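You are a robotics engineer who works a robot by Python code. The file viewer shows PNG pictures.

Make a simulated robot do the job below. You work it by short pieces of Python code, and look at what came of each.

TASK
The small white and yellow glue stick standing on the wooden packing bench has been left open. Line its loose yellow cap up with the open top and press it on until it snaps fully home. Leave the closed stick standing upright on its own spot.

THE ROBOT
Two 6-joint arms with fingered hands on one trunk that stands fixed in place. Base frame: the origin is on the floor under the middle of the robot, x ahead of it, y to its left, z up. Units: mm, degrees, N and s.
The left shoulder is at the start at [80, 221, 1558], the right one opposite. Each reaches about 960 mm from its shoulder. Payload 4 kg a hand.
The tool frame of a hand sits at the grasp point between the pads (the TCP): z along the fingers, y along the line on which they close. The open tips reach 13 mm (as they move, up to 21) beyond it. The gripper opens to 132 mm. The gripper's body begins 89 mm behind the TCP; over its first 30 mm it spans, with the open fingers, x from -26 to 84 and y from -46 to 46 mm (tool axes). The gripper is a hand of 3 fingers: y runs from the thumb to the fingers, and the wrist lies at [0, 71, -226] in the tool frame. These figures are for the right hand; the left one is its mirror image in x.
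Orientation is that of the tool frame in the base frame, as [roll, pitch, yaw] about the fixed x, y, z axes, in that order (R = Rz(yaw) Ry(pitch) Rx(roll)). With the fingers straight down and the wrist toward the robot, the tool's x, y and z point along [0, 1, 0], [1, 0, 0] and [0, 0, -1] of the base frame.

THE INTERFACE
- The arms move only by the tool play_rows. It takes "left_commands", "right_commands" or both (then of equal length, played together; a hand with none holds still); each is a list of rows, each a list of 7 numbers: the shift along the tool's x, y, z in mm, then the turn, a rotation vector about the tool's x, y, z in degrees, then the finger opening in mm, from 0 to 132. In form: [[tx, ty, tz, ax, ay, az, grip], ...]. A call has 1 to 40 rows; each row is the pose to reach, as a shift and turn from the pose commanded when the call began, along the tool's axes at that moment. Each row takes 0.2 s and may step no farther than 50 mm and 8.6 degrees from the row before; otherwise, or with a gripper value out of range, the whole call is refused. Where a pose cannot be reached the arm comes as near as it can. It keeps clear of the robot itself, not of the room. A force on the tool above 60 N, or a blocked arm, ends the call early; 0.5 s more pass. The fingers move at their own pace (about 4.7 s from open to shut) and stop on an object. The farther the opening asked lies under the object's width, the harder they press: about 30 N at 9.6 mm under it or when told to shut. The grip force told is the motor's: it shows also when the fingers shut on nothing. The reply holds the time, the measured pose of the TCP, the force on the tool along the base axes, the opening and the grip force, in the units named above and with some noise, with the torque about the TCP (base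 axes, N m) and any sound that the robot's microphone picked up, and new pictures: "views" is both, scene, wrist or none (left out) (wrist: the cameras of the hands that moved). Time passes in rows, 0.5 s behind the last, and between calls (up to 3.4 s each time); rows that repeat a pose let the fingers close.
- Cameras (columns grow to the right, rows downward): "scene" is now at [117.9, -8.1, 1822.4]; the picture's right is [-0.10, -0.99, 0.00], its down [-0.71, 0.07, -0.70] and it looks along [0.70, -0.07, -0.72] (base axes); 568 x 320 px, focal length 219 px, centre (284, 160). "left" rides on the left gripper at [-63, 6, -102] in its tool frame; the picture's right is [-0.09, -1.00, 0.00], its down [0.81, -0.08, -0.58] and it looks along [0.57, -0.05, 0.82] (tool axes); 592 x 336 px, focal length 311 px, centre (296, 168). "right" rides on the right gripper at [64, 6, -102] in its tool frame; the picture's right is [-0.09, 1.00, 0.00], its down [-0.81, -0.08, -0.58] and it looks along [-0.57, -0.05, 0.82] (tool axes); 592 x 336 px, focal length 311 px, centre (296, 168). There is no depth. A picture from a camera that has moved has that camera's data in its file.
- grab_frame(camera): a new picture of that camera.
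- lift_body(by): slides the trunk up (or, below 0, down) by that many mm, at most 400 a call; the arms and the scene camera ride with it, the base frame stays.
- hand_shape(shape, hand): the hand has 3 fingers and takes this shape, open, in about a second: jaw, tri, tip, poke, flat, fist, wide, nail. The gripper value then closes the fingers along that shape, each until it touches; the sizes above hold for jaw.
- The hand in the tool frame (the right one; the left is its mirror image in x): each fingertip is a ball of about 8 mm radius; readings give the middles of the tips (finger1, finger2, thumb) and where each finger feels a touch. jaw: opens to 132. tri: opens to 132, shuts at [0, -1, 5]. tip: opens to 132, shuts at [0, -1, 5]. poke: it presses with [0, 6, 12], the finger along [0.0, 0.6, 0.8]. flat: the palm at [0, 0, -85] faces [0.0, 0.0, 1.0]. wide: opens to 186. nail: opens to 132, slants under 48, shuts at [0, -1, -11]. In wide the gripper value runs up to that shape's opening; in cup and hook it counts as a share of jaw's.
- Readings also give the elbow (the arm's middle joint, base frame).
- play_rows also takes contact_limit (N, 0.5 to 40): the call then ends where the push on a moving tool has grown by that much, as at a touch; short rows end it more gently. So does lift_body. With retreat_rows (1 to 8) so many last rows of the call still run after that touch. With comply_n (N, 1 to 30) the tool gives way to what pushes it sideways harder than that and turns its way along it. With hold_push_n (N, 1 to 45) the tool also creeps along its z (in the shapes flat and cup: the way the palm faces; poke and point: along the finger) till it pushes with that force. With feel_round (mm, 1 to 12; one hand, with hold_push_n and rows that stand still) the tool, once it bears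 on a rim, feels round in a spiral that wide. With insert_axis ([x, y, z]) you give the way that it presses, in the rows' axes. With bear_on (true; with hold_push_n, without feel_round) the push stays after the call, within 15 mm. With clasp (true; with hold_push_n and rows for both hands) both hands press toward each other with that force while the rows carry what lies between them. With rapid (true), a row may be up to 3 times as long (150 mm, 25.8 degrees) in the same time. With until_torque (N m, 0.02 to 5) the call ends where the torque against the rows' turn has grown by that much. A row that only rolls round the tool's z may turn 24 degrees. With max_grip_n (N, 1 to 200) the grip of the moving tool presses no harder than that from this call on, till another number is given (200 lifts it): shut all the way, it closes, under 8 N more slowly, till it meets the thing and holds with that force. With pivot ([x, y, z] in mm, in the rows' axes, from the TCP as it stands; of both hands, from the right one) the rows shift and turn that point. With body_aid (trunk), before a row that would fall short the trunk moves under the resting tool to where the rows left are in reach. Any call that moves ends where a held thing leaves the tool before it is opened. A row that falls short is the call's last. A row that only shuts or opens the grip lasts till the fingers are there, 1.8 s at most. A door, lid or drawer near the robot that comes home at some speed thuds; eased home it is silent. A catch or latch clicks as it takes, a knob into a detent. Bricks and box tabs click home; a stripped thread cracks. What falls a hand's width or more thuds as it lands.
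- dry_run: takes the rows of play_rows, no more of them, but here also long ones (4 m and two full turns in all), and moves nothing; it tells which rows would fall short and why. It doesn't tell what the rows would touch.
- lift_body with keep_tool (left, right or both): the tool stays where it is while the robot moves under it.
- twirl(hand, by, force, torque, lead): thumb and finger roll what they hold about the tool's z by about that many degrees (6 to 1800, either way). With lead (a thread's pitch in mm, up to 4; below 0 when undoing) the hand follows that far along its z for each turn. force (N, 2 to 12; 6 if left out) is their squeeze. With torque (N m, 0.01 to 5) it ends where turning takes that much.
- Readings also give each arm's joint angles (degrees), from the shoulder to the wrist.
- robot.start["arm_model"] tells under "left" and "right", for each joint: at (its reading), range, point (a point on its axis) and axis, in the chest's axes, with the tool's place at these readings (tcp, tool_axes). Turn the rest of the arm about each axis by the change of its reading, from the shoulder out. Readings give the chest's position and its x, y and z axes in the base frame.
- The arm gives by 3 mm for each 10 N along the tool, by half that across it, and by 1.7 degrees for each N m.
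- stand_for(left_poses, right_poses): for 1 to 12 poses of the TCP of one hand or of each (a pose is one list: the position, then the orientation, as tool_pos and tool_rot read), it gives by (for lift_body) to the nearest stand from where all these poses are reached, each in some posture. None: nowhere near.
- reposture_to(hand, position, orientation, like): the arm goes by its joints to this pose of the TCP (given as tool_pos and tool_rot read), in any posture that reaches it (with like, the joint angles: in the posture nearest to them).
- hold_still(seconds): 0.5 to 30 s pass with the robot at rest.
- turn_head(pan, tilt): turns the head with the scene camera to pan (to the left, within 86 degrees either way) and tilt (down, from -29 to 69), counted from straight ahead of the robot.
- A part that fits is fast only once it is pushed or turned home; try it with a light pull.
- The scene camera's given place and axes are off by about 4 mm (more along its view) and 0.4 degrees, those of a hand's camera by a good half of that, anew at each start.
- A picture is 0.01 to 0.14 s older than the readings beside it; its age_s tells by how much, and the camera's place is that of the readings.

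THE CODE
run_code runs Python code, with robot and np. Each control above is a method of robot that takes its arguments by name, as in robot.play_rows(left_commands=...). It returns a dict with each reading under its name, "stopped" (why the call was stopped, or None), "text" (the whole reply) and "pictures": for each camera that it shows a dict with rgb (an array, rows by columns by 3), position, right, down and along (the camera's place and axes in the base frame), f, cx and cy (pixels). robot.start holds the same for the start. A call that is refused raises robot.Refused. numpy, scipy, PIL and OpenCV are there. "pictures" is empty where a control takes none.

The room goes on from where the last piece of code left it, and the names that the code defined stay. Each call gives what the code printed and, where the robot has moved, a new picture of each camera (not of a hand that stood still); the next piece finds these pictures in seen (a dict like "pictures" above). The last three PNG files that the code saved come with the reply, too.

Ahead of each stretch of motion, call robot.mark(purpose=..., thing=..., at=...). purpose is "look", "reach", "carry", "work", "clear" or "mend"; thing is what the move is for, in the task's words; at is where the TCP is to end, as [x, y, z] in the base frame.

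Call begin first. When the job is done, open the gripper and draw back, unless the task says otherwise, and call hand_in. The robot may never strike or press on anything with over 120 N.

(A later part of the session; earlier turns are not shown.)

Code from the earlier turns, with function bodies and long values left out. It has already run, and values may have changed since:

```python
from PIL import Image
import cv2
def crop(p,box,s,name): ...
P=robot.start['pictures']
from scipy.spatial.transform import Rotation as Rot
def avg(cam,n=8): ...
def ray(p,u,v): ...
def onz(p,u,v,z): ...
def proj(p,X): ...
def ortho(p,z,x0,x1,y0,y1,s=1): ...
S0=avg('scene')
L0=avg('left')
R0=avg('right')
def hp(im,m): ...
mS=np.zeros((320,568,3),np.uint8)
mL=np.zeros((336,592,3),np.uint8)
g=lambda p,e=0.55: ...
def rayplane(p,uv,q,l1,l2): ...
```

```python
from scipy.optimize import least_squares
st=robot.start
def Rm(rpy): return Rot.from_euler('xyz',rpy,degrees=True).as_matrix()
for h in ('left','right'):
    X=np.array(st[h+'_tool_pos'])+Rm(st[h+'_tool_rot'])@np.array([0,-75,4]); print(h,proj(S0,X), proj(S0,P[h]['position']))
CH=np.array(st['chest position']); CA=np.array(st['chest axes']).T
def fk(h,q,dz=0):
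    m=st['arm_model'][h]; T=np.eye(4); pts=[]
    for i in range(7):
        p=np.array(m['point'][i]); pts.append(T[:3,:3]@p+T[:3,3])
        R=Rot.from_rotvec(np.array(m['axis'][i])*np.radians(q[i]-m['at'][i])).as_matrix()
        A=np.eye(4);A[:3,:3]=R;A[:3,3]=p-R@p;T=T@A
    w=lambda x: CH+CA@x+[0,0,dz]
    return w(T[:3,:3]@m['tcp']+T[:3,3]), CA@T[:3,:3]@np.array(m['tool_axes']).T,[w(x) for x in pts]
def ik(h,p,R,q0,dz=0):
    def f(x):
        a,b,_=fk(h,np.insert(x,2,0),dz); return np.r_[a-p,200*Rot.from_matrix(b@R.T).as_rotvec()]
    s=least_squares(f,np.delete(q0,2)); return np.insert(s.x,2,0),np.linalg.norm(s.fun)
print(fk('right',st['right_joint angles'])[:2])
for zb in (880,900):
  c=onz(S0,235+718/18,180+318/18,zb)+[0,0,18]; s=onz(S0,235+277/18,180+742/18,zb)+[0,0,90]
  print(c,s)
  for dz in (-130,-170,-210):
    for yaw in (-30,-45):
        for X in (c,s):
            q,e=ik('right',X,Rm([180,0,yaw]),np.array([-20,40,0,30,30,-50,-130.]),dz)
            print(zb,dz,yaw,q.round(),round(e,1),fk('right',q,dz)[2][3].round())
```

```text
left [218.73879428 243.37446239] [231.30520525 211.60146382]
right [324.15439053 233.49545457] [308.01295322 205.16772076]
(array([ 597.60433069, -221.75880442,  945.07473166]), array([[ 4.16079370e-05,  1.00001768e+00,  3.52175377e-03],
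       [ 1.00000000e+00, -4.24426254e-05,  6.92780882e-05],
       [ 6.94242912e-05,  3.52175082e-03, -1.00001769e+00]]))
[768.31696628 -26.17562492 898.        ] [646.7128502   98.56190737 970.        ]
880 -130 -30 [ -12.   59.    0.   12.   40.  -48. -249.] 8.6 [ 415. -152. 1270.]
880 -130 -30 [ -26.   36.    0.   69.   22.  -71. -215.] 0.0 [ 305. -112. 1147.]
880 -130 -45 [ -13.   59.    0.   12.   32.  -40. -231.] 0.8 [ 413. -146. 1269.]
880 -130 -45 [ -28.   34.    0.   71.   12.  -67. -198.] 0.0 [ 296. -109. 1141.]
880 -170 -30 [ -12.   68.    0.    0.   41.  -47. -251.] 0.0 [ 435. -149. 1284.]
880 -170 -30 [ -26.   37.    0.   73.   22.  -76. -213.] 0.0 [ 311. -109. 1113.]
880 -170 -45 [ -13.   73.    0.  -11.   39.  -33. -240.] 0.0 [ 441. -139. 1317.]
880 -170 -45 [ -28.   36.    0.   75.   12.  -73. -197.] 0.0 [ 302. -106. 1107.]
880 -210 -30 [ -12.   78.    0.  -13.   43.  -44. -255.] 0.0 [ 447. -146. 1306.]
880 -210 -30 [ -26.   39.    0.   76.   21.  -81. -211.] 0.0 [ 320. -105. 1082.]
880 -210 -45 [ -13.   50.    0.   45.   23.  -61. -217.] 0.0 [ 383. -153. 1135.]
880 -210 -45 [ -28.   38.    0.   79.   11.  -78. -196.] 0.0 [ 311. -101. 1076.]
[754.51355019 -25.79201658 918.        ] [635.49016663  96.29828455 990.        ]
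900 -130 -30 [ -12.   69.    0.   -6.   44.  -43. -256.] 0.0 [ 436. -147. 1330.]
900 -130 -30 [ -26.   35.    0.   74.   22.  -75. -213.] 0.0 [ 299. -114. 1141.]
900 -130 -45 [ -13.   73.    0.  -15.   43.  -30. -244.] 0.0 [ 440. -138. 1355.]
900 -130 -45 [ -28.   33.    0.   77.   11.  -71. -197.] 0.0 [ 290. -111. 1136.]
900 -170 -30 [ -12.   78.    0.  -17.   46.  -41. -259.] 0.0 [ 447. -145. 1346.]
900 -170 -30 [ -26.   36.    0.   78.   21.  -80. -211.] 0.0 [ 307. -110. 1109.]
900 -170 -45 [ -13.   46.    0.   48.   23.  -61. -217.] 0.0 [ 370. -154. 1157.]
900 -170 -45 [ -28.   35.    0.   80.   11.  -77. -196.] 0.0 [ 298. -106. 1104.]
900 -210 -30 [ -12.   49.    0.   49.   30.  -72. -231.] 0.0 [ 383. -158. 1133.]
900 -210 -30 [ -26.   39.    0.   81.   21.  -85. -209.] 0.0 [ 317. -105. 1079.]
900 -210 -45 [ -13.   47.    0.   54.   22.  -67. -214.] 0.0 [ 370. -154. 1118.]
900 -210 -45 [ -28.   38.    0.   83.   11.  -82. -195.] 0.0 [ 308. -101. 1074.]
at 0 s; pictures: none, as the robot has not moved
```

```python
CMD={'right':[np.array([600.5,-221.,942.2]),Rm([180,0,90])],'left':[np.array([600.5,221.,942.2]),Rm([180,0,90])]}
def rows_from(h,poses,grips):
    p0,R0_=CMD[h]
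    return [[*map(float,R0_.T@(p-p0)),*map(float,Rot.from_matrix(R0_.T@R).as_rotvec(degrees=True)),float(g)] for (p,R),g in zip(poses,grips)]
def prof(n,ramp=0.25):
    t=(np.arange(n)+0.5)/n; v=np.minimum(1,np.minimum(t,1-t)/ramp); return np.cumsum(v)/v.sum()
YAW=-35; RG=Rm([180,0,YAW]); DZ=-180
n=21; s=prof(n,0.22)
pr0=CMD['right'][0]; pr1=np.array([752,-16,1025-DZ])
pl0=CMD['left'][0]; pl1=np.array([610,345,1060-DZ])
RL=Rot.from_euler('z',13,degrees=True).as_matrix()@Rot.from_euler('y',-48,degrees=True).as_matrix()@CMD['left'][1]
rv=Rot.from_matrix(RL@CMD['left'][1].T).as_rotvec()
PR=[];PL=[]
for u in s:
    p=pr0+(pr1-pr0)*u
    tilt=Rot.from_euler('y',-8*np.sin(np.pi*u**0.7),degrees=True).as_matrix()
    PR.append((p,tilt@Rm([180,0,90+(YAW-90)*u])))
    PL.append((pl0+(pl1-pl0)*u,Rot.from_rotvec(rv*u).as_matrix()@CMD['left'][1]))
for h,PP in (('right',PR),('left',PL)):
    q=np.array(st[h+'_joint angles'])
    for p,R in PP[::2]:
        q,e=ik(h,p,R,q); print(h,p.round(),q.round(),round(e,1),fk(h,q)[2][3].round())
rr=rows_from('right',PR,132+(70-132)*s); rl=rows_from('left',PL,[132]*n)
print(robot.dry_run(left_commands=rl,right_commands=rr)['text'])
```

```text
right [ 601. -220.  944.] [  -0.   39.    0.   36.    1. -115.    1.] 0.0 [ 348. -221. 1293.]
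right [ 609. -209.  958.] [  -0.   37.    0.   44.    6. -117.    9.] 0.0 [ 335. -220. 1281.]
right [ 625. -187.  986.] [  -1.   35.    0.   51.   15. -118.   24.] 0.0 [ 328. -218. 1274.]
right [ 644. -162. 1018.] [  -2.   35.    0.   57.   26. -116.   42.] 0.0 [ 327. -214. 1274.]
right [ 662. -137. 1050.] [  -3.   36.    0.   60.   33. -111.   60.] 0.0 [ 332. -209. 1278.]
right [ 681. -112. 1082.] [  -4.   38.    0.   63.   38. -105.   77.] 0.0 [ 338. -202. 1285.]
right [ 699.  -87. 1114.] [ -6.  40.   0.  64.  40. -98.  93.] 0.0 [ 348. -193. 1295.]
right [ 718.  -62. 1146.] [ -8.  43.   0.  64.  38. -91. 110.] 0.0 [ 359. -181. 1308.]
right [ 736.  -38. 1177.] [-11.  46.   0.  62.  33. -84. 126.] 0.0 [ 372. -166. 1327.]
right [ 748.  -21. 1198.] [-13.  49.   0.  60.  28. -80. 137.] 0.0 [ 382. -154. 1344.]
right [ 752.  -16. 1205.] [-13.  51.   0.  59.  26. -79. 140.] 0.0 [ 386. -150. 1350.]
left [601. 222. 944.] [   0.   40.    0.   35.   -0. -115.   -0.] 0.0 [ 349.  221. 1295.]
left [601. 228. 960.] [   1.   35.    0.   47.   -0. -119.   -0.] 0.0 [ 327.  223. 1274.]
left [602. 241. 991.] [   2.   30.    0.   62.   -1. -124.    0.] 0.0 [ 298.  228. 1251.]
left [ 603.  257. 1028.] [   4.   26.    0.   75.   -1. -127.   -0.] 0.0 [ 276.  232. 1237.]
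left [ 604.  272. 1064.] [   5.   23.    0.   85.   -2. -129.   -0.] 0.0 [ 261.  236. 1228.]
left [ 606.  287. 1100.] [   7.   21.    0.   94.   -2. -130.   -0.] 0.0 [ 250.  240. 1223.]
left [ 607.  302. 1136.] [   8.   20.    0.  101.   -2. -130.   -1.] 0.0 [ 243.  244. 1219.]
left [ 608.  317. 1173.] [  10.   20.    0.  108.   -1. -130.   -1.] 0.0 [ 239.  248. 1218.]
left [ 609.  332. 1209.] [  12.   20.    0.  113.   -1. -130.   -1.] 0.0 [ 238.  253. 1218.]
left [ 610.  342. 1232.] [  13.   20.    0.  116.   -0. -129.   -0.] 0.0 [ 239.  256. 1219.]
left [ 610.  345. 1240.] [  13.   20.    0.  117.    0. -129.   -0.] 0.0 [ 239.  258. 1219.]
left hand would fall short: row 2, 3, 4, 5, 6, 7, 8, 9, 10, 11, 12, 13, 14, 15, 16, 17, 18, 19, 20, 21 (row 2: joint 5 at its end (1 is at the shoulder); short by 8.0 mm and 1.0 degrees; no clear posture reaches the last pose from here; it does with the tool turned by [3.0, -15.0, 0.0] degrees about the base axes; with body_aid the robot looks for a place from which the rows are in reach)
right hand would fall short: row 2, 3, 4, 5, 6, 7, 8, 9, 10, 11 (row 2: joint 5 at its end (1 is at the shoulder); short by 8.0 mm and 3.0 degrees; another posture of the arm reaches the last pose; with body_aid the robot looks for a place from which the rows are in reach)
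left fingertips at the last pose, as now bent (base frame): [[662.0, 345.0, 1293.0], [657.0, 368.0, 1293.0], [562.0, 334.0, 1183.0]]
right fingertips at the last pose, as now bent (base frame): [[717.0, -83.0, 1202.0], [698.0, -70.0, 1202.0], [793.0, 46.0, 1203.0]]
at 0 s; pictures: scene
```

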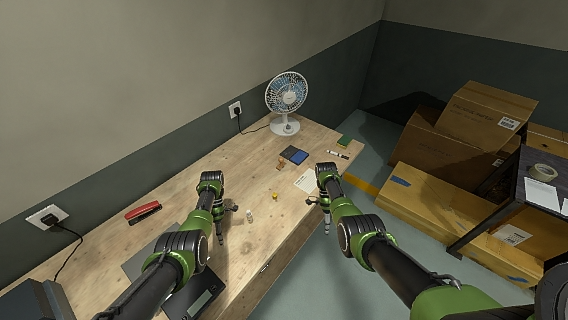

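```python
def jpath(h,q0,pend,Rend,qguess,s,dz=0):
    qa,_=ik(h,*CMD[h],np.array(q0,float),dz); qb,e=ik(h,pend,Rend,np.array(qguess,float),dz)
    print(h,qa.round(1),qb.round(1),round(e,2))
    out=[]
    for u in s:
        p,R,_=fk(h,qa+(qb-qa)*u,dz); out.append((p,Rot.from_matrix(R).as_matrix()))
    out[-1]=(np.array(pend,float),Rend); return out
ql=[13,42,0,68,0,-105,0]
pl1,RL,pts=fk('left',ql); RL=Rot.from_matrix(RL).as_matrix(); print(pl1,RL[:,2],pts[3],pts[5])
n=22; s=prof(n,0.22)
PR=jpath('right',st['right_joint angles'],pr1,RG,[-13,51,0,59,26,-79,140],s)
PL=jpath('left',st['left_joint angles'],pl1,RL,ql,s)
for a_,b_ in zip(PR[::2],PL[::2]): print(a_[0].round(),a_[1][:,2].round(2),b_[0].round())
rr=rows_from('right',PR,132+(70-132)*s); rl=rows_from('left',PL,[132]*n)
print(max(np.degrees(Rot.from_matrix(a_[1].T@b_[1]).magnitude()) for a_,b_ in zip(PR,PR[1:])))
print(robot.dry_run(left_commands=rl,right_commands=rr)['text'])
print('wall foot',[onz(S0,u/3,v/3,900).round() for u,v in [(300,688),(560,518),(720,402)]],'stapler',onz(S0,430/3,650/3,900).round(),'stamp',onz(S0,280.5,168,900).round())
```

```text
[ 784.54081534  382.49400892 1176.91713706] [ 0.6890496   0.15895649 -0.70706681] [ 352.05753787  282.69077935 1305.16179937] [ 677.86800179  357.90894074 1386.46322115]
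right [-1.000e-01  4.060e+01  0.000e+00  3.350e+01  0.000e+00 -1.141e+02
  1.000e-01] [-13.2  50.6   0.   59.3  25.9 -79.1 140.3] 0.0
left [ 1.00e-01  4.06e+01  0.00e+00  3.34e+01 -1.00e-01 -1.14e+02 -1.00e-01] [  13.   42.    0.   68.    0. -105.    0.] 0.0
[ 603. -221.  943.] [ 0.01 -0.01 -1.  ] [602. 222. 943.]
[ 622. -221.  952.] [ 0.06 -0.06 -1.  ] [615. 228. 951.]
[ 656. -218.  972.] [ 0.15 -0.16 -0.98] [639. 240. 967.]
[ 689. -211. 1001.] [ 0.21 -0.27 -0.94] [667. 256. 989.]
[ 714. -199. 1032.] [ 0.23 -0.35 -0.91] [ 693.  274. 1014.]
[ 731. -180. 1063.] [ 0.21 -0.39 -0.9 ] [ 716.  293. 1040.]
[ 742. -154. 1094.] [ 0.16 -0.39 -0.91] [ 737.  313. 1069.]
[ 748. -121. 1125.] [ 0.1  -0.33 -0.94] [ 755.  334. 1100.]
[ 751.  -79. 1157.] [ 0.05 -0.22 -0.97] [ 770.  355. 1133.]
[ 752.  -40. 1187.] [ 0.02 -0.09 -1.  ] [ 780.  372. 1161.]
[ 752.  -19. 1203.] [ 0.   -0.01 -1.  ] [ 784.  381. 1175.]
8.044234002673518
every row is in reach
left fingertips at the last pose, as now bent (base frame): [[840.0, 383.0, 1227.0], [834.0, 407.0, 1227.0], [734.0, 371.0, 1122.0]]
right fingertips at the last pose, as now bent (base frame): [[717.0, -83.0, 1202.0], [698.0, -70.0, 1202.0], [793.0, 46.0, 1203.0]]
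wall foot [array([662., 770., 900.]), array([970., 452., 900.]), array([1285.,  170.,  900.])] stapler [709. 598. 900.] stamp [953. -72. 900.]
at 0 s; pictures: scene
```

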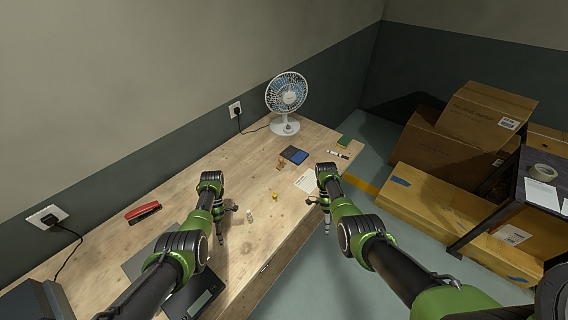

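```python
ql=[11,40,0,86,0,-111,0]
pl1,RL,pts=fk('left',ql); RL=Rot.from_matrix(RL).as_matrix(); print(pl1,RL[:,2],pts[3],pts[5])
PL=jpath('left',st['left_joint angles'],pl1,RL,ql,s)
th=np.array([p+R@[0,-75,4] for p,R in PL]); print(th[::3].round())
rl=rows_from('left',PL,[132]*n)
d=robot.dry_run(left_commands=rl,right_commands=rr)['text']; print(d)
if d.startswith('every') and th[:,2].min()>936 and th[-1,2]>1165:
    robot.mark(purpose='reach',thing='yellow cap',at=[754,-14,918])
    r=robot.play_rows(left_commands=rl,right_commands=rr); print(r['text'])
    CMD['right']=list(PR[-1]); CMD['left']=list(PL[-1])
    R1=avg('right'); S1=avg('scene'); crop(R1,(0,0,592,336),2,'a.png')
```

```text
[ 780.31561291  355.96839942 1278.54150634] [ 0.80415949  0.1561752  -0.57353014] [ 345.23956371  271.44233008 1295.57528172] [ 638.76266478  328.49996568 1465.89497486]
left [ 1.00e-01  4.06e+01  0.00e+00  3.34e+01 -1.00e-01 -1.14e+02 -1.00e-01] [  11.   40.    0.   86.    0. -111.    0.] 0.0
[[ 528.  222.  939.]
 [ 557.  230.  954.]
 [ 609.  248.  988.]
 [ 655.  270. 1032.]
 [ 693.  293. 1083.]
 [ 721.  318. 1140.]
 [ 738.  341. 1195.]
 [ 741.  348. 1215.]]
every row is in reach
left fingertips at the last pose, as now bent (base frame): [[826.0, 353.0, 1337.0], [822.0, 376.0, 1337.0], [739.0, 348.0, 1216.0]]
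right fingertips at the last pose, as now bent (base frame): [[717.0, -83.0, 1202.0], [698.0, -70.0, 1202.0], [793.0, 46.0, 1203.0]]
clock: 5.6
left_tool_pos: [778.6, 356.8, 1278.9]
left_tool_rot: [125.2, 0.0, 101.2]
left_ft_force: [-0.3, -0.3, 0.4]
left_wrist_torque: [0.01, 0.03, 0.02]
left_grip_width: 131.9
left_grasp_force: 0.0
left_shape: jaw
left_fingertips: [[-12.2, 72.7, 5.2], [12.2, 74.1, 5.3], [-0.6, -75.1, 4.8]]
left_joint angles: [11.0, 39.4, 0.0, 88.1, 0.0, -112.4, 0.2]
left_elbow: [343.6, 275.9, 1291.4]
right_tool_pos: [749.4, -16.1, 1206.4]
right_tool_rot: [179.9, -0.1, -34.9]
right_ft_force: [0.6, 0.0, 0.1]
right_wrist_torque: [-0.02, 0.01, 0.01]
right_grip_width: 70.3
right_grasp_force: 0.1
right_shape: jaw
right_fingertips: [[11.5, 43.5, 6.5], [-11.8, 43.1, 6.5], [0.1, -44.1, 4.3]]
right_joint angles: [-13.2, 49.3, 0.0, 62.6, 25.7, -80.7, 141.1]
right_elbow: [380.2, -151.6, 1343.1]
left joints allow a turn about the tool's z of: [170.0, -170.0]
right joints allow a turn about the tool's z of: [30.0, -50.0]
trunk travel left (down, up): [-811.0, 29.0]
chest position: [5.5, 0.2, 1557.8]
chest axes: [[1.0, 0.0, -0.0038], [0.0, 1.0, -0.0007], [0.0038, 0.0007, 1.0]]
head pan, tilt: [-5.7, 45.5]
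at 6 s; pictures: scene, right, left, a.png
```

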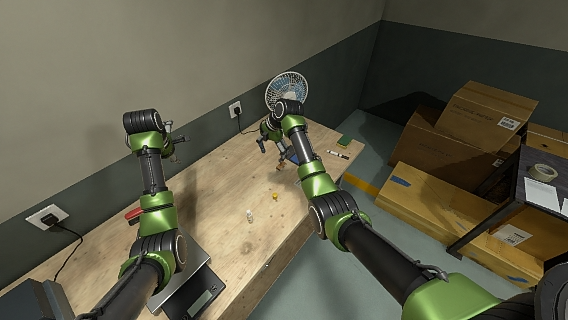

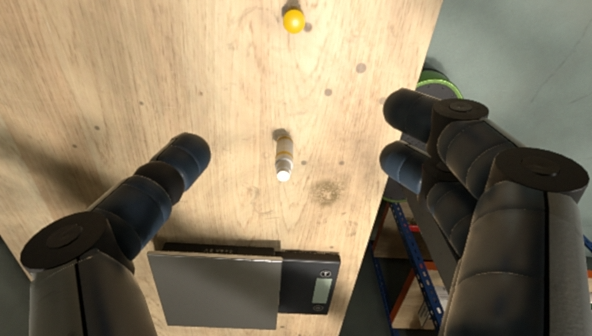

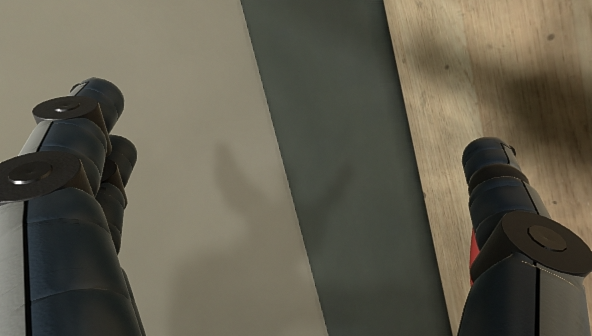

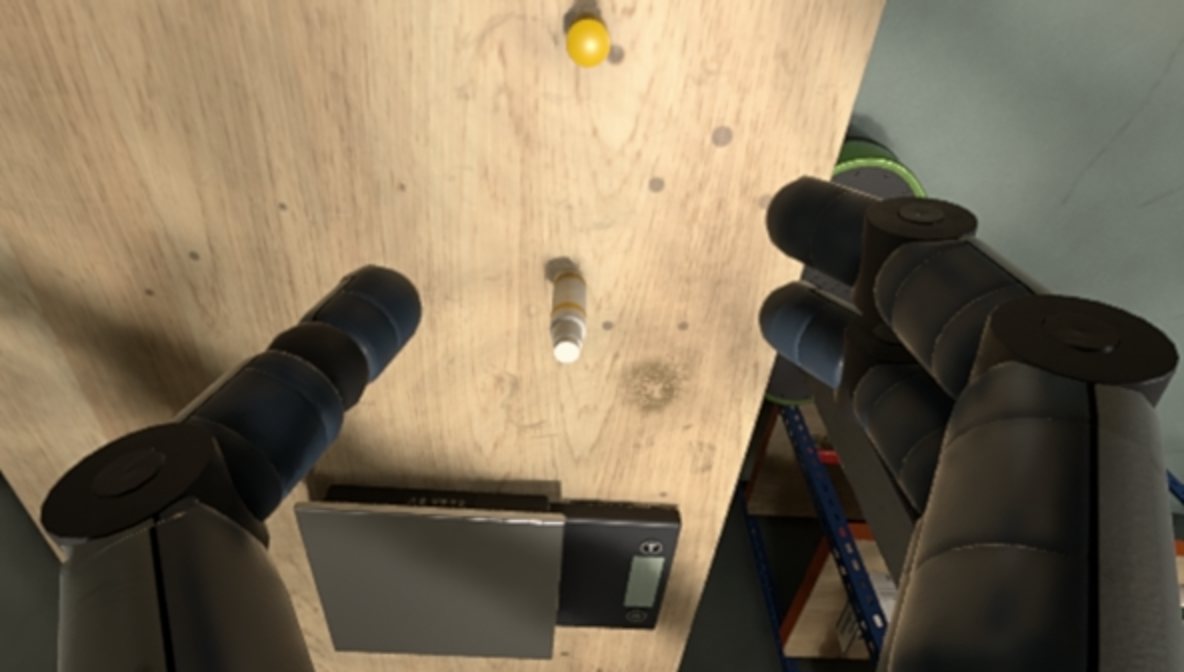

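```python
def tri(obs):
    A=np.zeros((3,3));b=np.zeros(3)
    for p,uv in obs:
        d=ray(p,*uv);M=np.eye(3)-np.outer(d,d);A+=M;b+=M@p['position']
    X=np.linalg.solve(A,b); return X.round(1),[ (proj(p,X)-uv).round(1) for p,uv in obs]
for a_,b_ in [((235+648/18-2.5,180+650/18),(328,92.3)),((235+850/18-2.5,180+640/18),(361,68)),((235+243/18-2.5,180+565/18),(283.3,175.5)),((235+716/18-2.5,180+265/18),(294,22))]:
    print(tri([(S0,a_),(R1,b_)]))
crop(R1,(255,115,315,195),12,'a.png'); crop(R1,(265,0,325,50),12,'b.png')
```

```text
(array([650.3,  11.5, 905.8]), [array([-0., -0.]), array([ 0.1, -0.1])])
(array([648.5, -40.8, 904.9]), [array([-0.1,  0. ]), array([ 0.3, -0.2])])
(array([631.7, 104.9, 993.6]), [array([-0., -0.]), array([ 0., -0.])])
(array([749.8, -13.4, 933.8]), [array([-0., -0.]), array([ 0.1, -0.1])])
at 6 s; pictures: a.png, b.png
```

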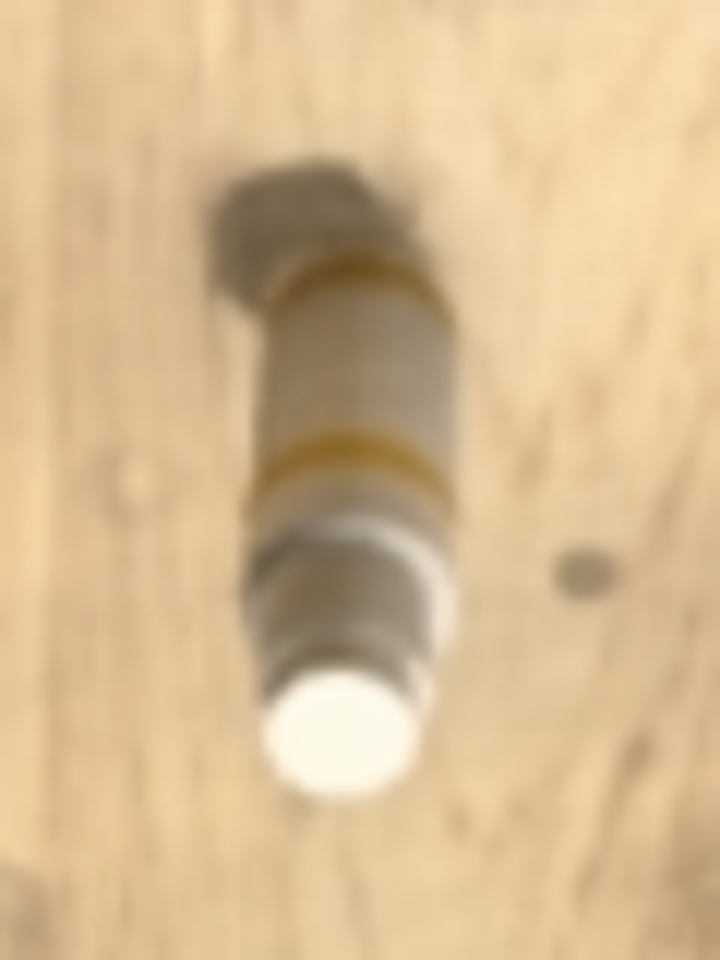

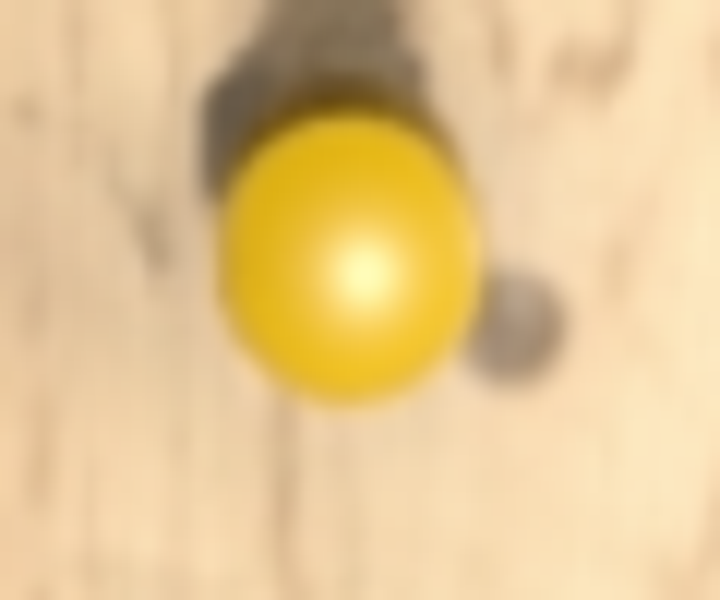

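```python
r1=r
robot.mark(purpose='reach',thing='yellow cap',at=[750,-13,925])
r=robot.lift_body(by=DZ); print(r['text']); r2=r
for h in CMD: CMD[h][0]=CMD[h][0]+[0,0,DZ]
R2=avg('right',12); S2=avg('scene'); crop(R2,(0,0,592,336),2,'a.png')
print({k:R2[k] for k in ('position','right','down','along')})
```

```text
clock: 8.4
left_tool_pos: [777.5, 354.7, 1101.6]
left_tool_rot: [125.2, 0.0, 101.2]
left_ft_force: [0.7, 0.8, 0.8]
left_wrist_torque: [0.01, -0.04, 0.0]
left_grip_width: 131.9
left_grasp_force: 0.0
left_shape: jaw
left_fingertips: [[-12.2, 72.7, 5.2], [12.2, 74.1, 5.3], [-0.6, -75.1, 4.8]]
left_joint angles: [10.9, 39.4, 0.0, 88.1, 0.0, -112.5, 0.2]
left_elbow: [341.8, 271.5, 1111.7]
right_tool_pos: [749.5, -16.7, 1026.8]
right_tool_rot: [179.9, -0.1, -35.0]
right_ft_force: [-0.2, 0.0, 0.1]
right_wrist_torque: [0.04, -0.02, 0.01]
right_grip_width: 70.3
right_grasp_force: 0.1
right_shape: jaw
right_fingertips: [[11.5, 43.5, 6.5], [-11.8, 43.1, 6.5], [0.1, -44.1, 4.3]]
right_joint angles: [-13.2, 49.4, 0.0, 62.3, 25.7, -80.6, 141.0]
right_elbow: [379.9, -152.8, 1165.5]
trunk travel left (down, up): [-631.0, 209.0]
chest position: [5.2, 0.9, 1378.5]
chest axes: [[1.0, 0.0, -0.0036], [0.0, 1.0, -0.0007], [0.0036, 0.0007, 1.0]]
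head pan, tilt: [-5.7, 45.5]
{'position': array([ 796.7,  -55.9, 1129.3]), 'right': array([-6.470e-01, -7.624e-01,  7.000e-04]), 'down': array([-0.6248,  0.5307,  0.5727]), 'along': array([-0.437 ,  0.3701, -0.8198])}
at 8 s; pictures: scene, right, left, a.png
```

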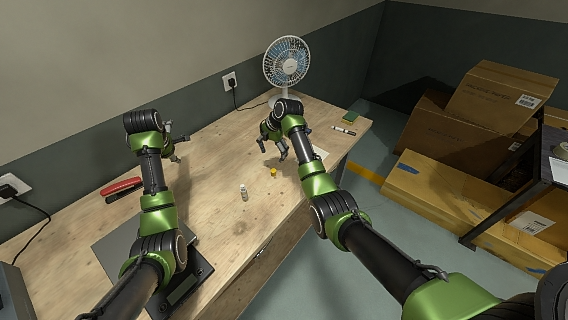

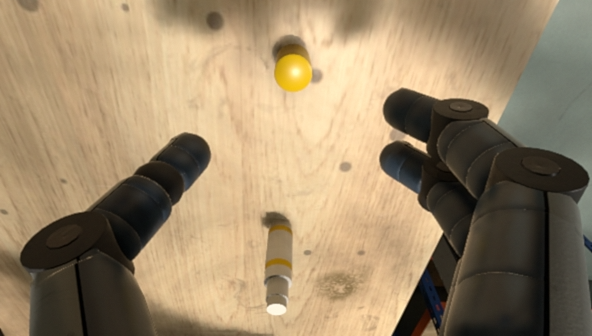

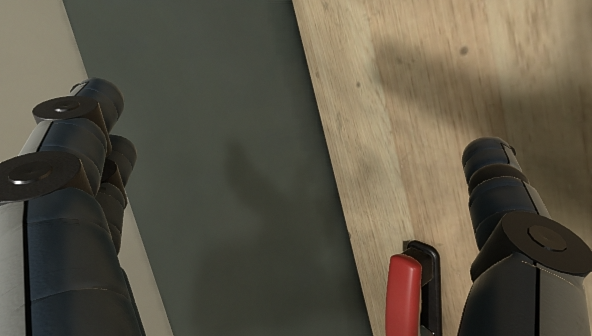

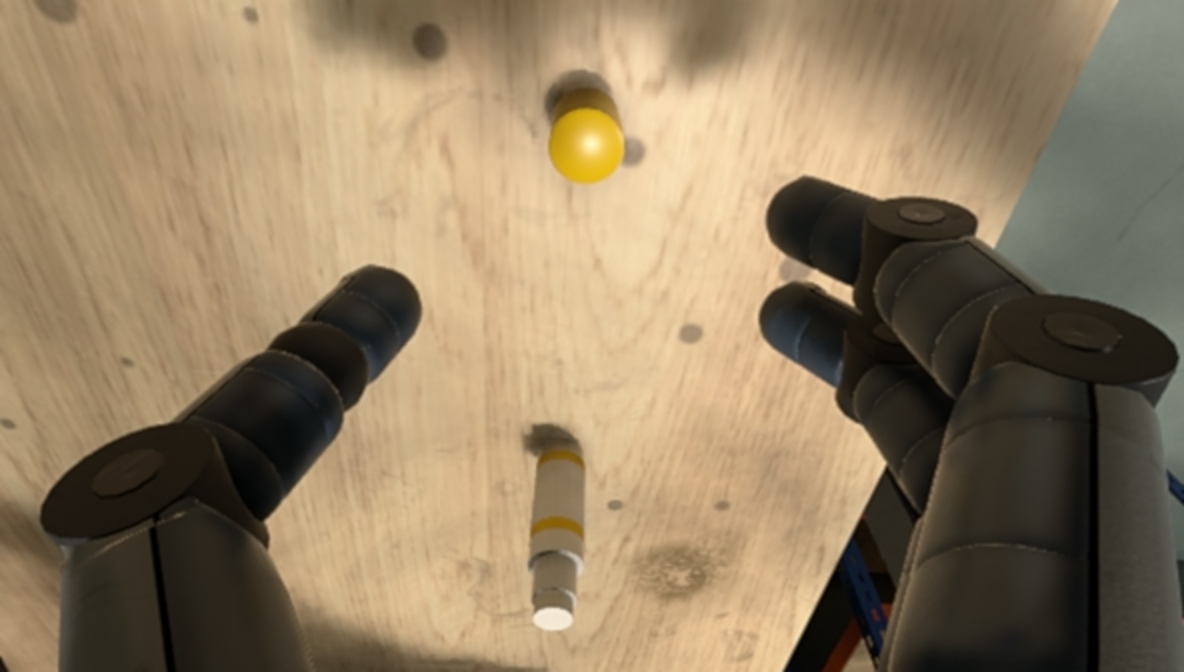

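```python
from scipy.ndimage import map_coordinates, gaussian_filter1d
def circ(c,rad,ang): return np.stack([c[0]+rad*np.cos(ang),c[1]+rad*np.sin(ang),np.full_like(ang,c[2])],-1)
def edges(p,c,rad,w,ang=None,half=3.0,sign=-1):
    ang=np.radians(np.arange(0,360,6.)) if ang is None else np.radians(np.array(ang,float))
    im=p['rgb'].astype(float)@np.array(w,float)
    uv=proj(p,circ(c,rad,ang)); t=proj(p,circ(c,rad,ang+.01))-uv; nn=np.stack([t[:,1],-t[:,0]],-1); nn/=np.linalg.norm(nn,axis=1)[:,None]
    nn*=np.sign(((uv-proj(p,c))*nn).sum(1))[:,None]
    ds=np.arange(-half-1,half+1,.05); out=[]
    for a,b in zip(uv,nn):
        q=a+ds[:,None]*b; v=map_coordinates(im,[q[:,1]-.5,q[:,0]-.5],order=1,mode='nearest')
        gq=sign*gaussian_filter1d(v,10,order=1); gq[np.abs(ds)>half]=-1e9
        out.append(q[np.argmax(gq)])
    return np.array(out)
def cdist(p,c,rad,pts):
    X=np.array([onz(p,*q,c[2]) for q in pts]); a=np.arctan2(X[:,1]-c[1],X[:,0]-c[0])
    uv=proj(p,circ(c,rad,a)); t=proj(p,circ(c,rad,a+.01))-uv; nn=np.stack([t[:,1],-t[:,0]],-1); nn/=np.linalg.norm(nn,axis=1)[:,None]
    return ((pts-uv)*nn).sum(1)
def fitc(ps,c,rad,w,sign=-1,ang=None):
    x=np.r_[c,rad]
    for half in (3,2,1.5):
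        E=[edges(p,x[:3],x[3],w,ang,half,sign) for p in ps]
        s_=least_squares(lambda x:np.concatenate([cdist(p,x[:3],x[3],e) for p,e in zip(ps,E)]),x,loss='soft_l1',f_scale=.3); x=s_.x
    return x,np.std(s_.fun)
c0=tri([(R1,(294,21.8)),(R2,(293.3,73))]); s0=tri([(R1,(283.3,176)),(R2,(276.3,309.3))]); print(c0,s0)
print(tri([(R1,(328,92.3)),(R2,(345.3,166.6))]),tri([(R1,(303.7,162.8)),(R2,(307.5,252.5))]))
capc=fitc([R1,R2],c0[0],11.8,[.5,.5,-1]); print(capc)
stc=fitc([R1,R2],s0[0],7.5,[0,0,1]); print(stc)
crop(R2,(245,205,315,325),10,'a.png'); crop(R2,(260,25,330,100),12,'b.png')
```

```text
(array([750. , -13.8, 935.6]), [array([ 0.2, -0. ]), array([-0.5, -0. ])]) (array([629.9, 106.3, 991.7]), [array([0.2, 0. ]), array([-0.3, -0. ])])
(array([649.4,  12. , 903.6]), [array([ 0., -0.]), array([-0.1,  0. ])]) (array([580. , 111.5, 900.8]), [array([ 0.2, -0. ]), array([-0.3, -0. ])])
(array([750.0986261 , -14.23695029, 937.73445297,  11.61077754]), np.float64(0.27498009021639575))
(array([629.53969216, 106.28355599, 991.85982039,   7.96239668]), np.float64(0.24443905144048592))
at 8 s; pictures: a.png, b.png
```

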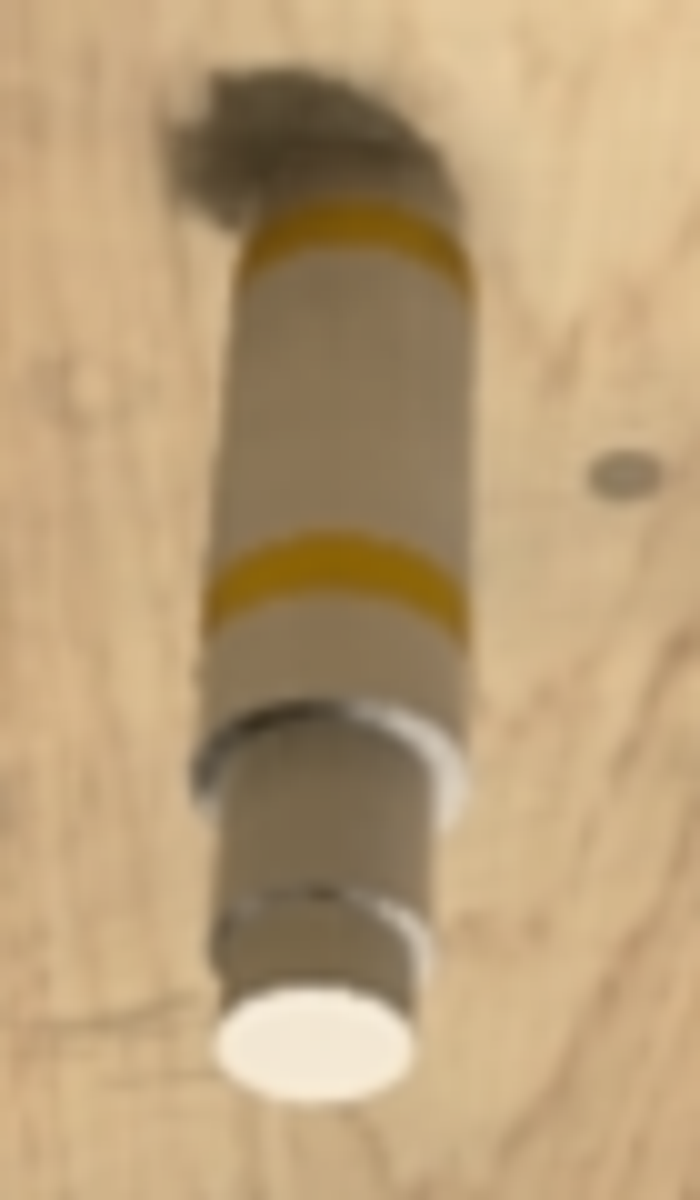

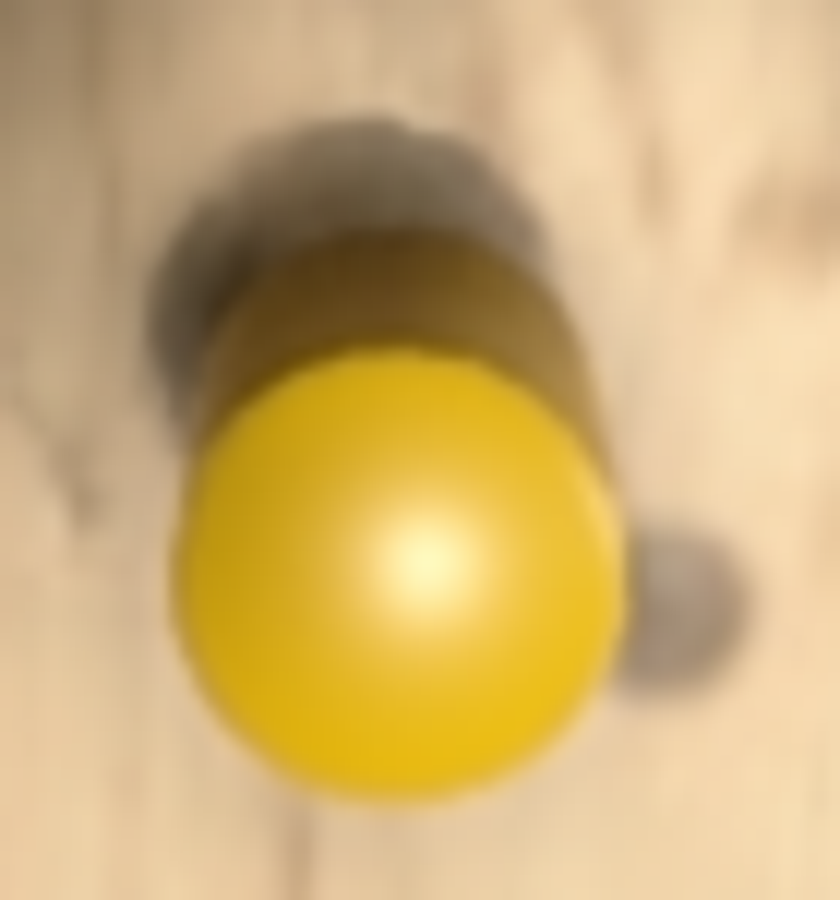

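```python
def near_z(p,uv,c,rad):
    d=ray(p,*uv);o=p['position']; D=np.linalg.norm(c[:2]-o[:2])-rad; return o[2]+d[2]*D/np.linalg.norm(d[:2])
S=stc[0][:3]; C=capc[0][:3]
for nm,v,rad in [('base',145,10),('band',200,11.3),('shoulder',700,11.5),('necktop',887,9.2),('gluetop',985,8)]:
    print(nm,near_z(R2,(245+33,205+v/10),S,rad))
print('cap bottom',near_z(R2,(260+395/12,25+226/12),C,11.6),'top',near_z(R2,(260+395/12,25+346/12),C,11.6))
for z,wpx in ((966,27.3),(984,22.2),(992,19.8)): print(z,wpx*((np.r_[S[:2],z]-R2['position'])@R2['along'])/R2['f'])
def overlay(p,box,sc,curves,name,gam=0.7):
    im=Image.fromarray((255*(p['rgb']/255.)**gam).astype(np.uint8)).crop(box); im=np.array(im.resize((im.width*sc,im.height*sc),Image.BICUBIC))
    for X,col in curves:
        for q in (proj(p,X)-box[:2])*sc: cv2.circle(im,(int(q[0]),int(q[1])),1,col,-1)
    Image.fromarray(im).save(name)
AN=np.radians(np.arange(0,360,8.))
def ball(p,c,rad=8):
    d=c-p['position']; d/=np.linalg.norm(d); a=np.cross(d,[1,0,0]);a/=np.linalg.norm(a);b=np.cross(d,a)
    return c+rad*(np.cos(AN)[:,None]*a+np.sin(AN)[:,None]*b)
tips=[np.array(r['right_tool_pos'])+Rm(r['right_tool_rot'])@t for t in r['right_fingertips']]
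overlay(R2,(130,70,450,210),5,[(ball(R2,t),(255,0,0)) for t in tips],'a.png',.5)
tips=[np.array(st['right_tool_pos'])+Rm(st['right_tool_rot'])@t for t in st['right_fingertips']]
overlay(R0,(70,70,540,210),4,[(ball(R0,t),(255,0,0)) for t in tips],'b.png',.5)
print(Rm(r['right_tool_rot']).T@(R2['position']-r['right_tool_pos']),Rm(r1['right_tool_rot']).T@(R1['position']-r1['right_tool_pos']),Rm(st['right_tool_rot']).T@(R0['position']-st['right_tool_pos']))
print([robot.grab_frame(camera='right')['pictures']['right']['position'] for _ in range(4)])
```

```text
base 901.8434972818161
band 910.7657153208509
shoulder 968.2276651309409
necktop 983.8858337500819
gluetop 991.5035649673582
cap bottom 912.2410883920589 top 936.6702651974769
966 23.410344461143612
984 17.98464778316371
992 15.623219486865235
[  61.32697582    5.21665428 -102.38417141] [  63.98668128    5.65377231 -101.47876368] [  64.28480954    4.08811805 -101.68795678]
[array([ 796.7,  -55.9, 1129.3]), array([ 796.7,  -55.9, 1129.3]), array([ 796.7,  -55.9, 1129.3]), array([ 796.7,  -55.9, 1129.3])]
at 8 s; pictures: a.png, b.png
```

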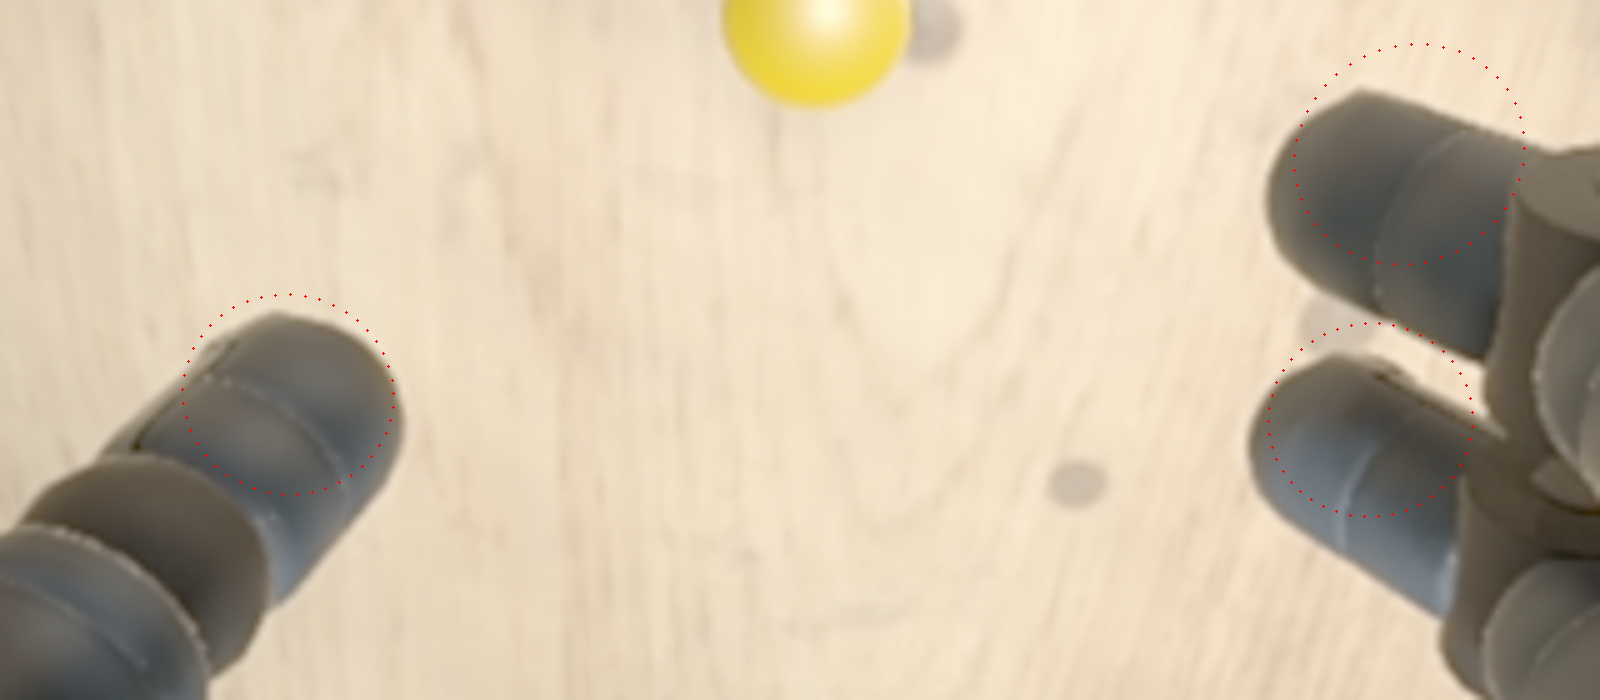

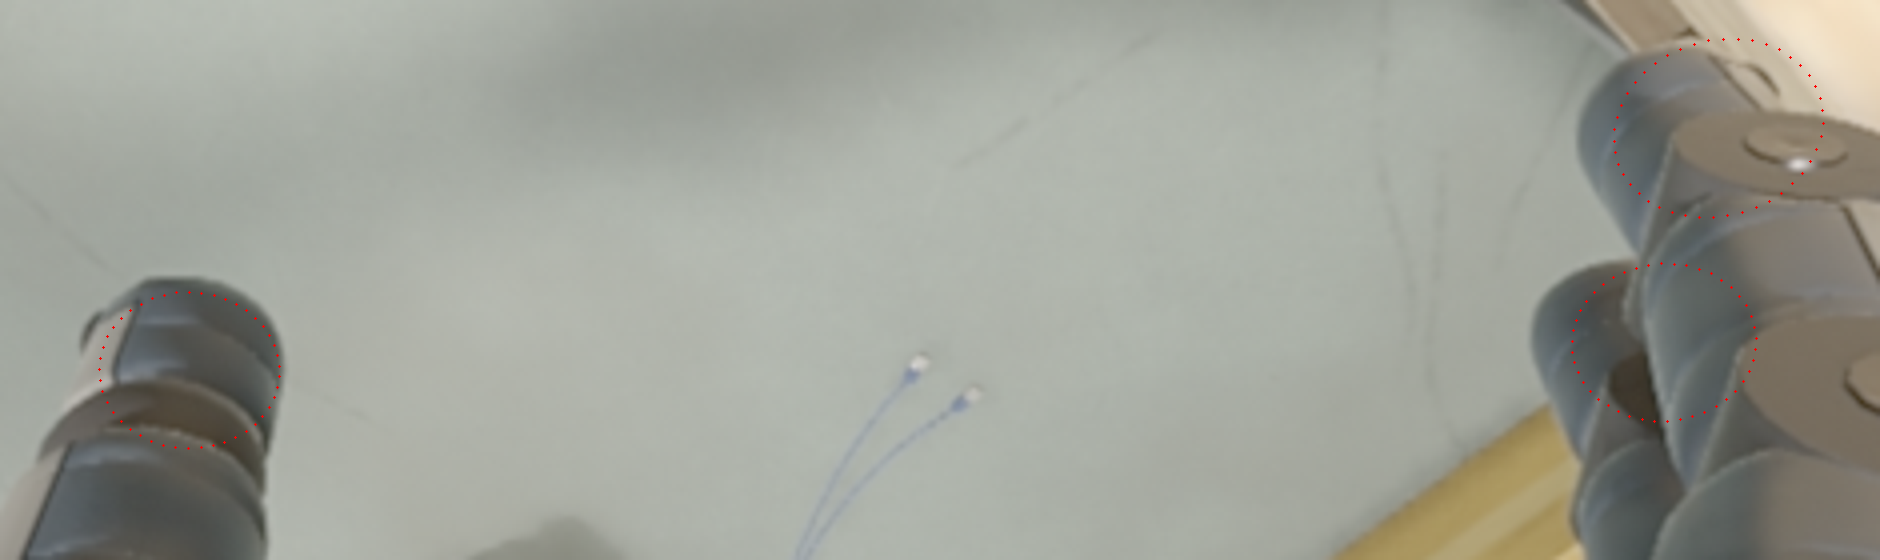

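```python
print(R1['position'],R2['position'],seen['right']['position'] if 'right' in seen else None, R1['along'],R2['along'])
def gray(p): 
    g=np.log(p['rgb'].astype(np.float32).mean(-1)+5); return g
def benchmatch(pa,pb,z,pts,w=14,s=0.5,srch=6):
    out=[]
    for x,y in pts:
        A=ortho(pa,z,x-w-srch,x+w+srch,y-w-srch,y+w+srch,s).astype(np.float32).mean(-1)
        B=ortho(pb,z,x-w-srch,x+w+srch,y-w-srch,y+w+srch,s).astype(np.float32).mean(-1)
        if A.min()<50 or B.min()<50: continue
        f=lambda g: cv2.GaussianBlur(np.log(g),(0,0),1/s)-cv2.GaussianBlur(np.log(g),(0,0),3/s)
        k=int(srch/s); M=cv2.matchTemplate(f(A),f(B)[k:-k,k:-k],cv2.TM_CCOEFF_NORMED)
        i,j=np.unravel_index(M.argmax(),M.shape)
        if M.max()<.8 or min(i,j)<1 or max(i,j)>=2*k: continue
        m=M[i-1:i+2,j-1:j+2]; g_=np.array([m[2,1]-m[0,1],m[1,2]-m[1,0]])/2
        hx=(m[2,2]+m[0,0]-m[0,2]-m[2,0])/4; H=np.array([[m[2,1]+m[0,1]-2*m[1,1],hx],[hx,m[1,2]+m[1,0]-2*m[1,1]]])
        d=np.array([i-k,j-k])-np.linalg.solve(H,g_)
        out.append((proj(pa,[x-d[0]*s,y-d[1]*s,z]),proj(pb,[x,y,z])))
    return out
grid=[(x,y) for x in range(500,900,18) for y in range(-160,300,18) if np.hypot(x-750,y+14)>40]
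M12=benchmatch(R1,R2,902,grid); print(len(M12))
def res(x):
    q={**R2,'position':R2['position']+[x[0],x[1],0]}
    return np.concatenate([proj(R1,onz(q,*b,x[2]))-a for a,b in M12])
s_=least_squares(res,[0,0,902],loss='soft_l1',f_scale=.1); print(s_.x,np.std(s_.fun),np.median(abs(s_.fun)))
def rotcam(p,rv,dp=0):
    R=Rot.from_rotvec(rv,degrees=True).as_matrix(); return {**p,'position':p['position']+dp,**{k:R@p[k] for k in('right','down','along')}}
def res2(x):
    q=rotcam(R2,x[3:6],np.array([x[0],x[1],0]))
    return np.concatenate([proj(R1,onz(q,*b,x[2]))-a for a,b in M12])
s_=least_squares(res2,[0,0,902,0,0,0],loss='soft_l1',f_scale=.1); print(s_.x,np.std(s_.fun),np.median(abs(s_.fun)))
```

```text
[ 798.6  -57.1 1308. ] [ 796.7  -55.9 1129.3] [ 796.7  -55.9 1129.3] [-0.4386  0.371  -0.8185] [-0.437   0.3701 -0.8198]
179
[ 1.48807418e+00 -8.27974448e-01  8.98174139e+02] 0.1528954386972527 0.03855695414289073
[ 1.73800993e+00 -8.07666156e-01  8.98674683e+02  4.29979422e-03
  6.42140379e-02 -2.45643295e-03] 0.14646737395745962 0.02686087199545284
at 8 s; pictures: none, as the robot has not moved
```

```python
R1c={**R1,'position':np.array([798.2,-57.4,1308.4])}
R2c=rotcam(R2,s_.x[3:6]); R2c['position']=np.array([798.2-0.16,-57.4+0.39,1128.7])
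ZB=least_squares(lambda x:np.concatenate([proj(R1c,onz(R2c,*b,x[0]))-a for a,b in M12]),[900],loss='soft_l1',f_scale=.1).x[0]; print('bench',ZB)
c0=tri([(R1c,(294,21.8)),(R2c,(293.3,73))]); s0=tri([(R1c,(283.3,176)),(R2c,(276.3,309.3))]); print(c0,s0)
capc=fitc([R1c,R2c],c0[0],11.8,[.5,.5,-1]); print(capc)
stc=fitc([R1c,R2c],s0[0],7.5,[0,0,1]); print(stc)
S=stc[0][:3]; C=capc[0][:3]
for nm,v,rad in [('base',145,10.5),('band',200,11.9),('shoulder',700,11.9),('necktop',887,9.3),('gluetop',985,8)]:
    print(nm,near_z(R2c,(245+33,205+v/10),S,rad))
print('cap bottom',near_z(R2c,(260+395/12,25+226/12),C,12),'top',near_z(R2c,(260+395/12,25+346/12),C,12))
for z,wpx in ((964,27.3),(980,22.2),(988,19.8)): print(z,wpx*((np.r_[S[:2],z]-R2c['position'])@R2c['along'])/R2['f'])
overlay(R2c,(260,25,330,100),12,[(circ(C,capc[0][3],AN),(255,0,0)),(circ(np.r_[C[:2],ZB],capc[0][3],AN),(0,0,255))],'a.png')
crop(S2,(230,155,290,210),16,'b.png')
```

```text
bench 896.7743935641467
(array([748. , -12.5, 922.9]), [array([ 0.1, -0. ]), array([-0.1, -0. ])]) (array([628. , 107.8, 988.9]), [array([-0.,  0.]), array([-0., -0.])])
(array([748.41569892, -12.95670761, 925.99193687,  12.22021277]), np.float64(0.16055505153605948))
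(array([627.62939974, 107.90429187, 989.03855539,   8.08077812]), np.float64(0.17312282788804356))
base 897.8240951492531
band 906.9579385515078
shoulder 965.1329375669094
necktop 980.8766233826454
gluetop 988.5801771932023
cap bottom 897.856449594849 top 923.7582813656613
964 23.731356114705104
980 18.363207512779244
988 15.96111744141942
at 8 s; pictures: a.png, b.png
```

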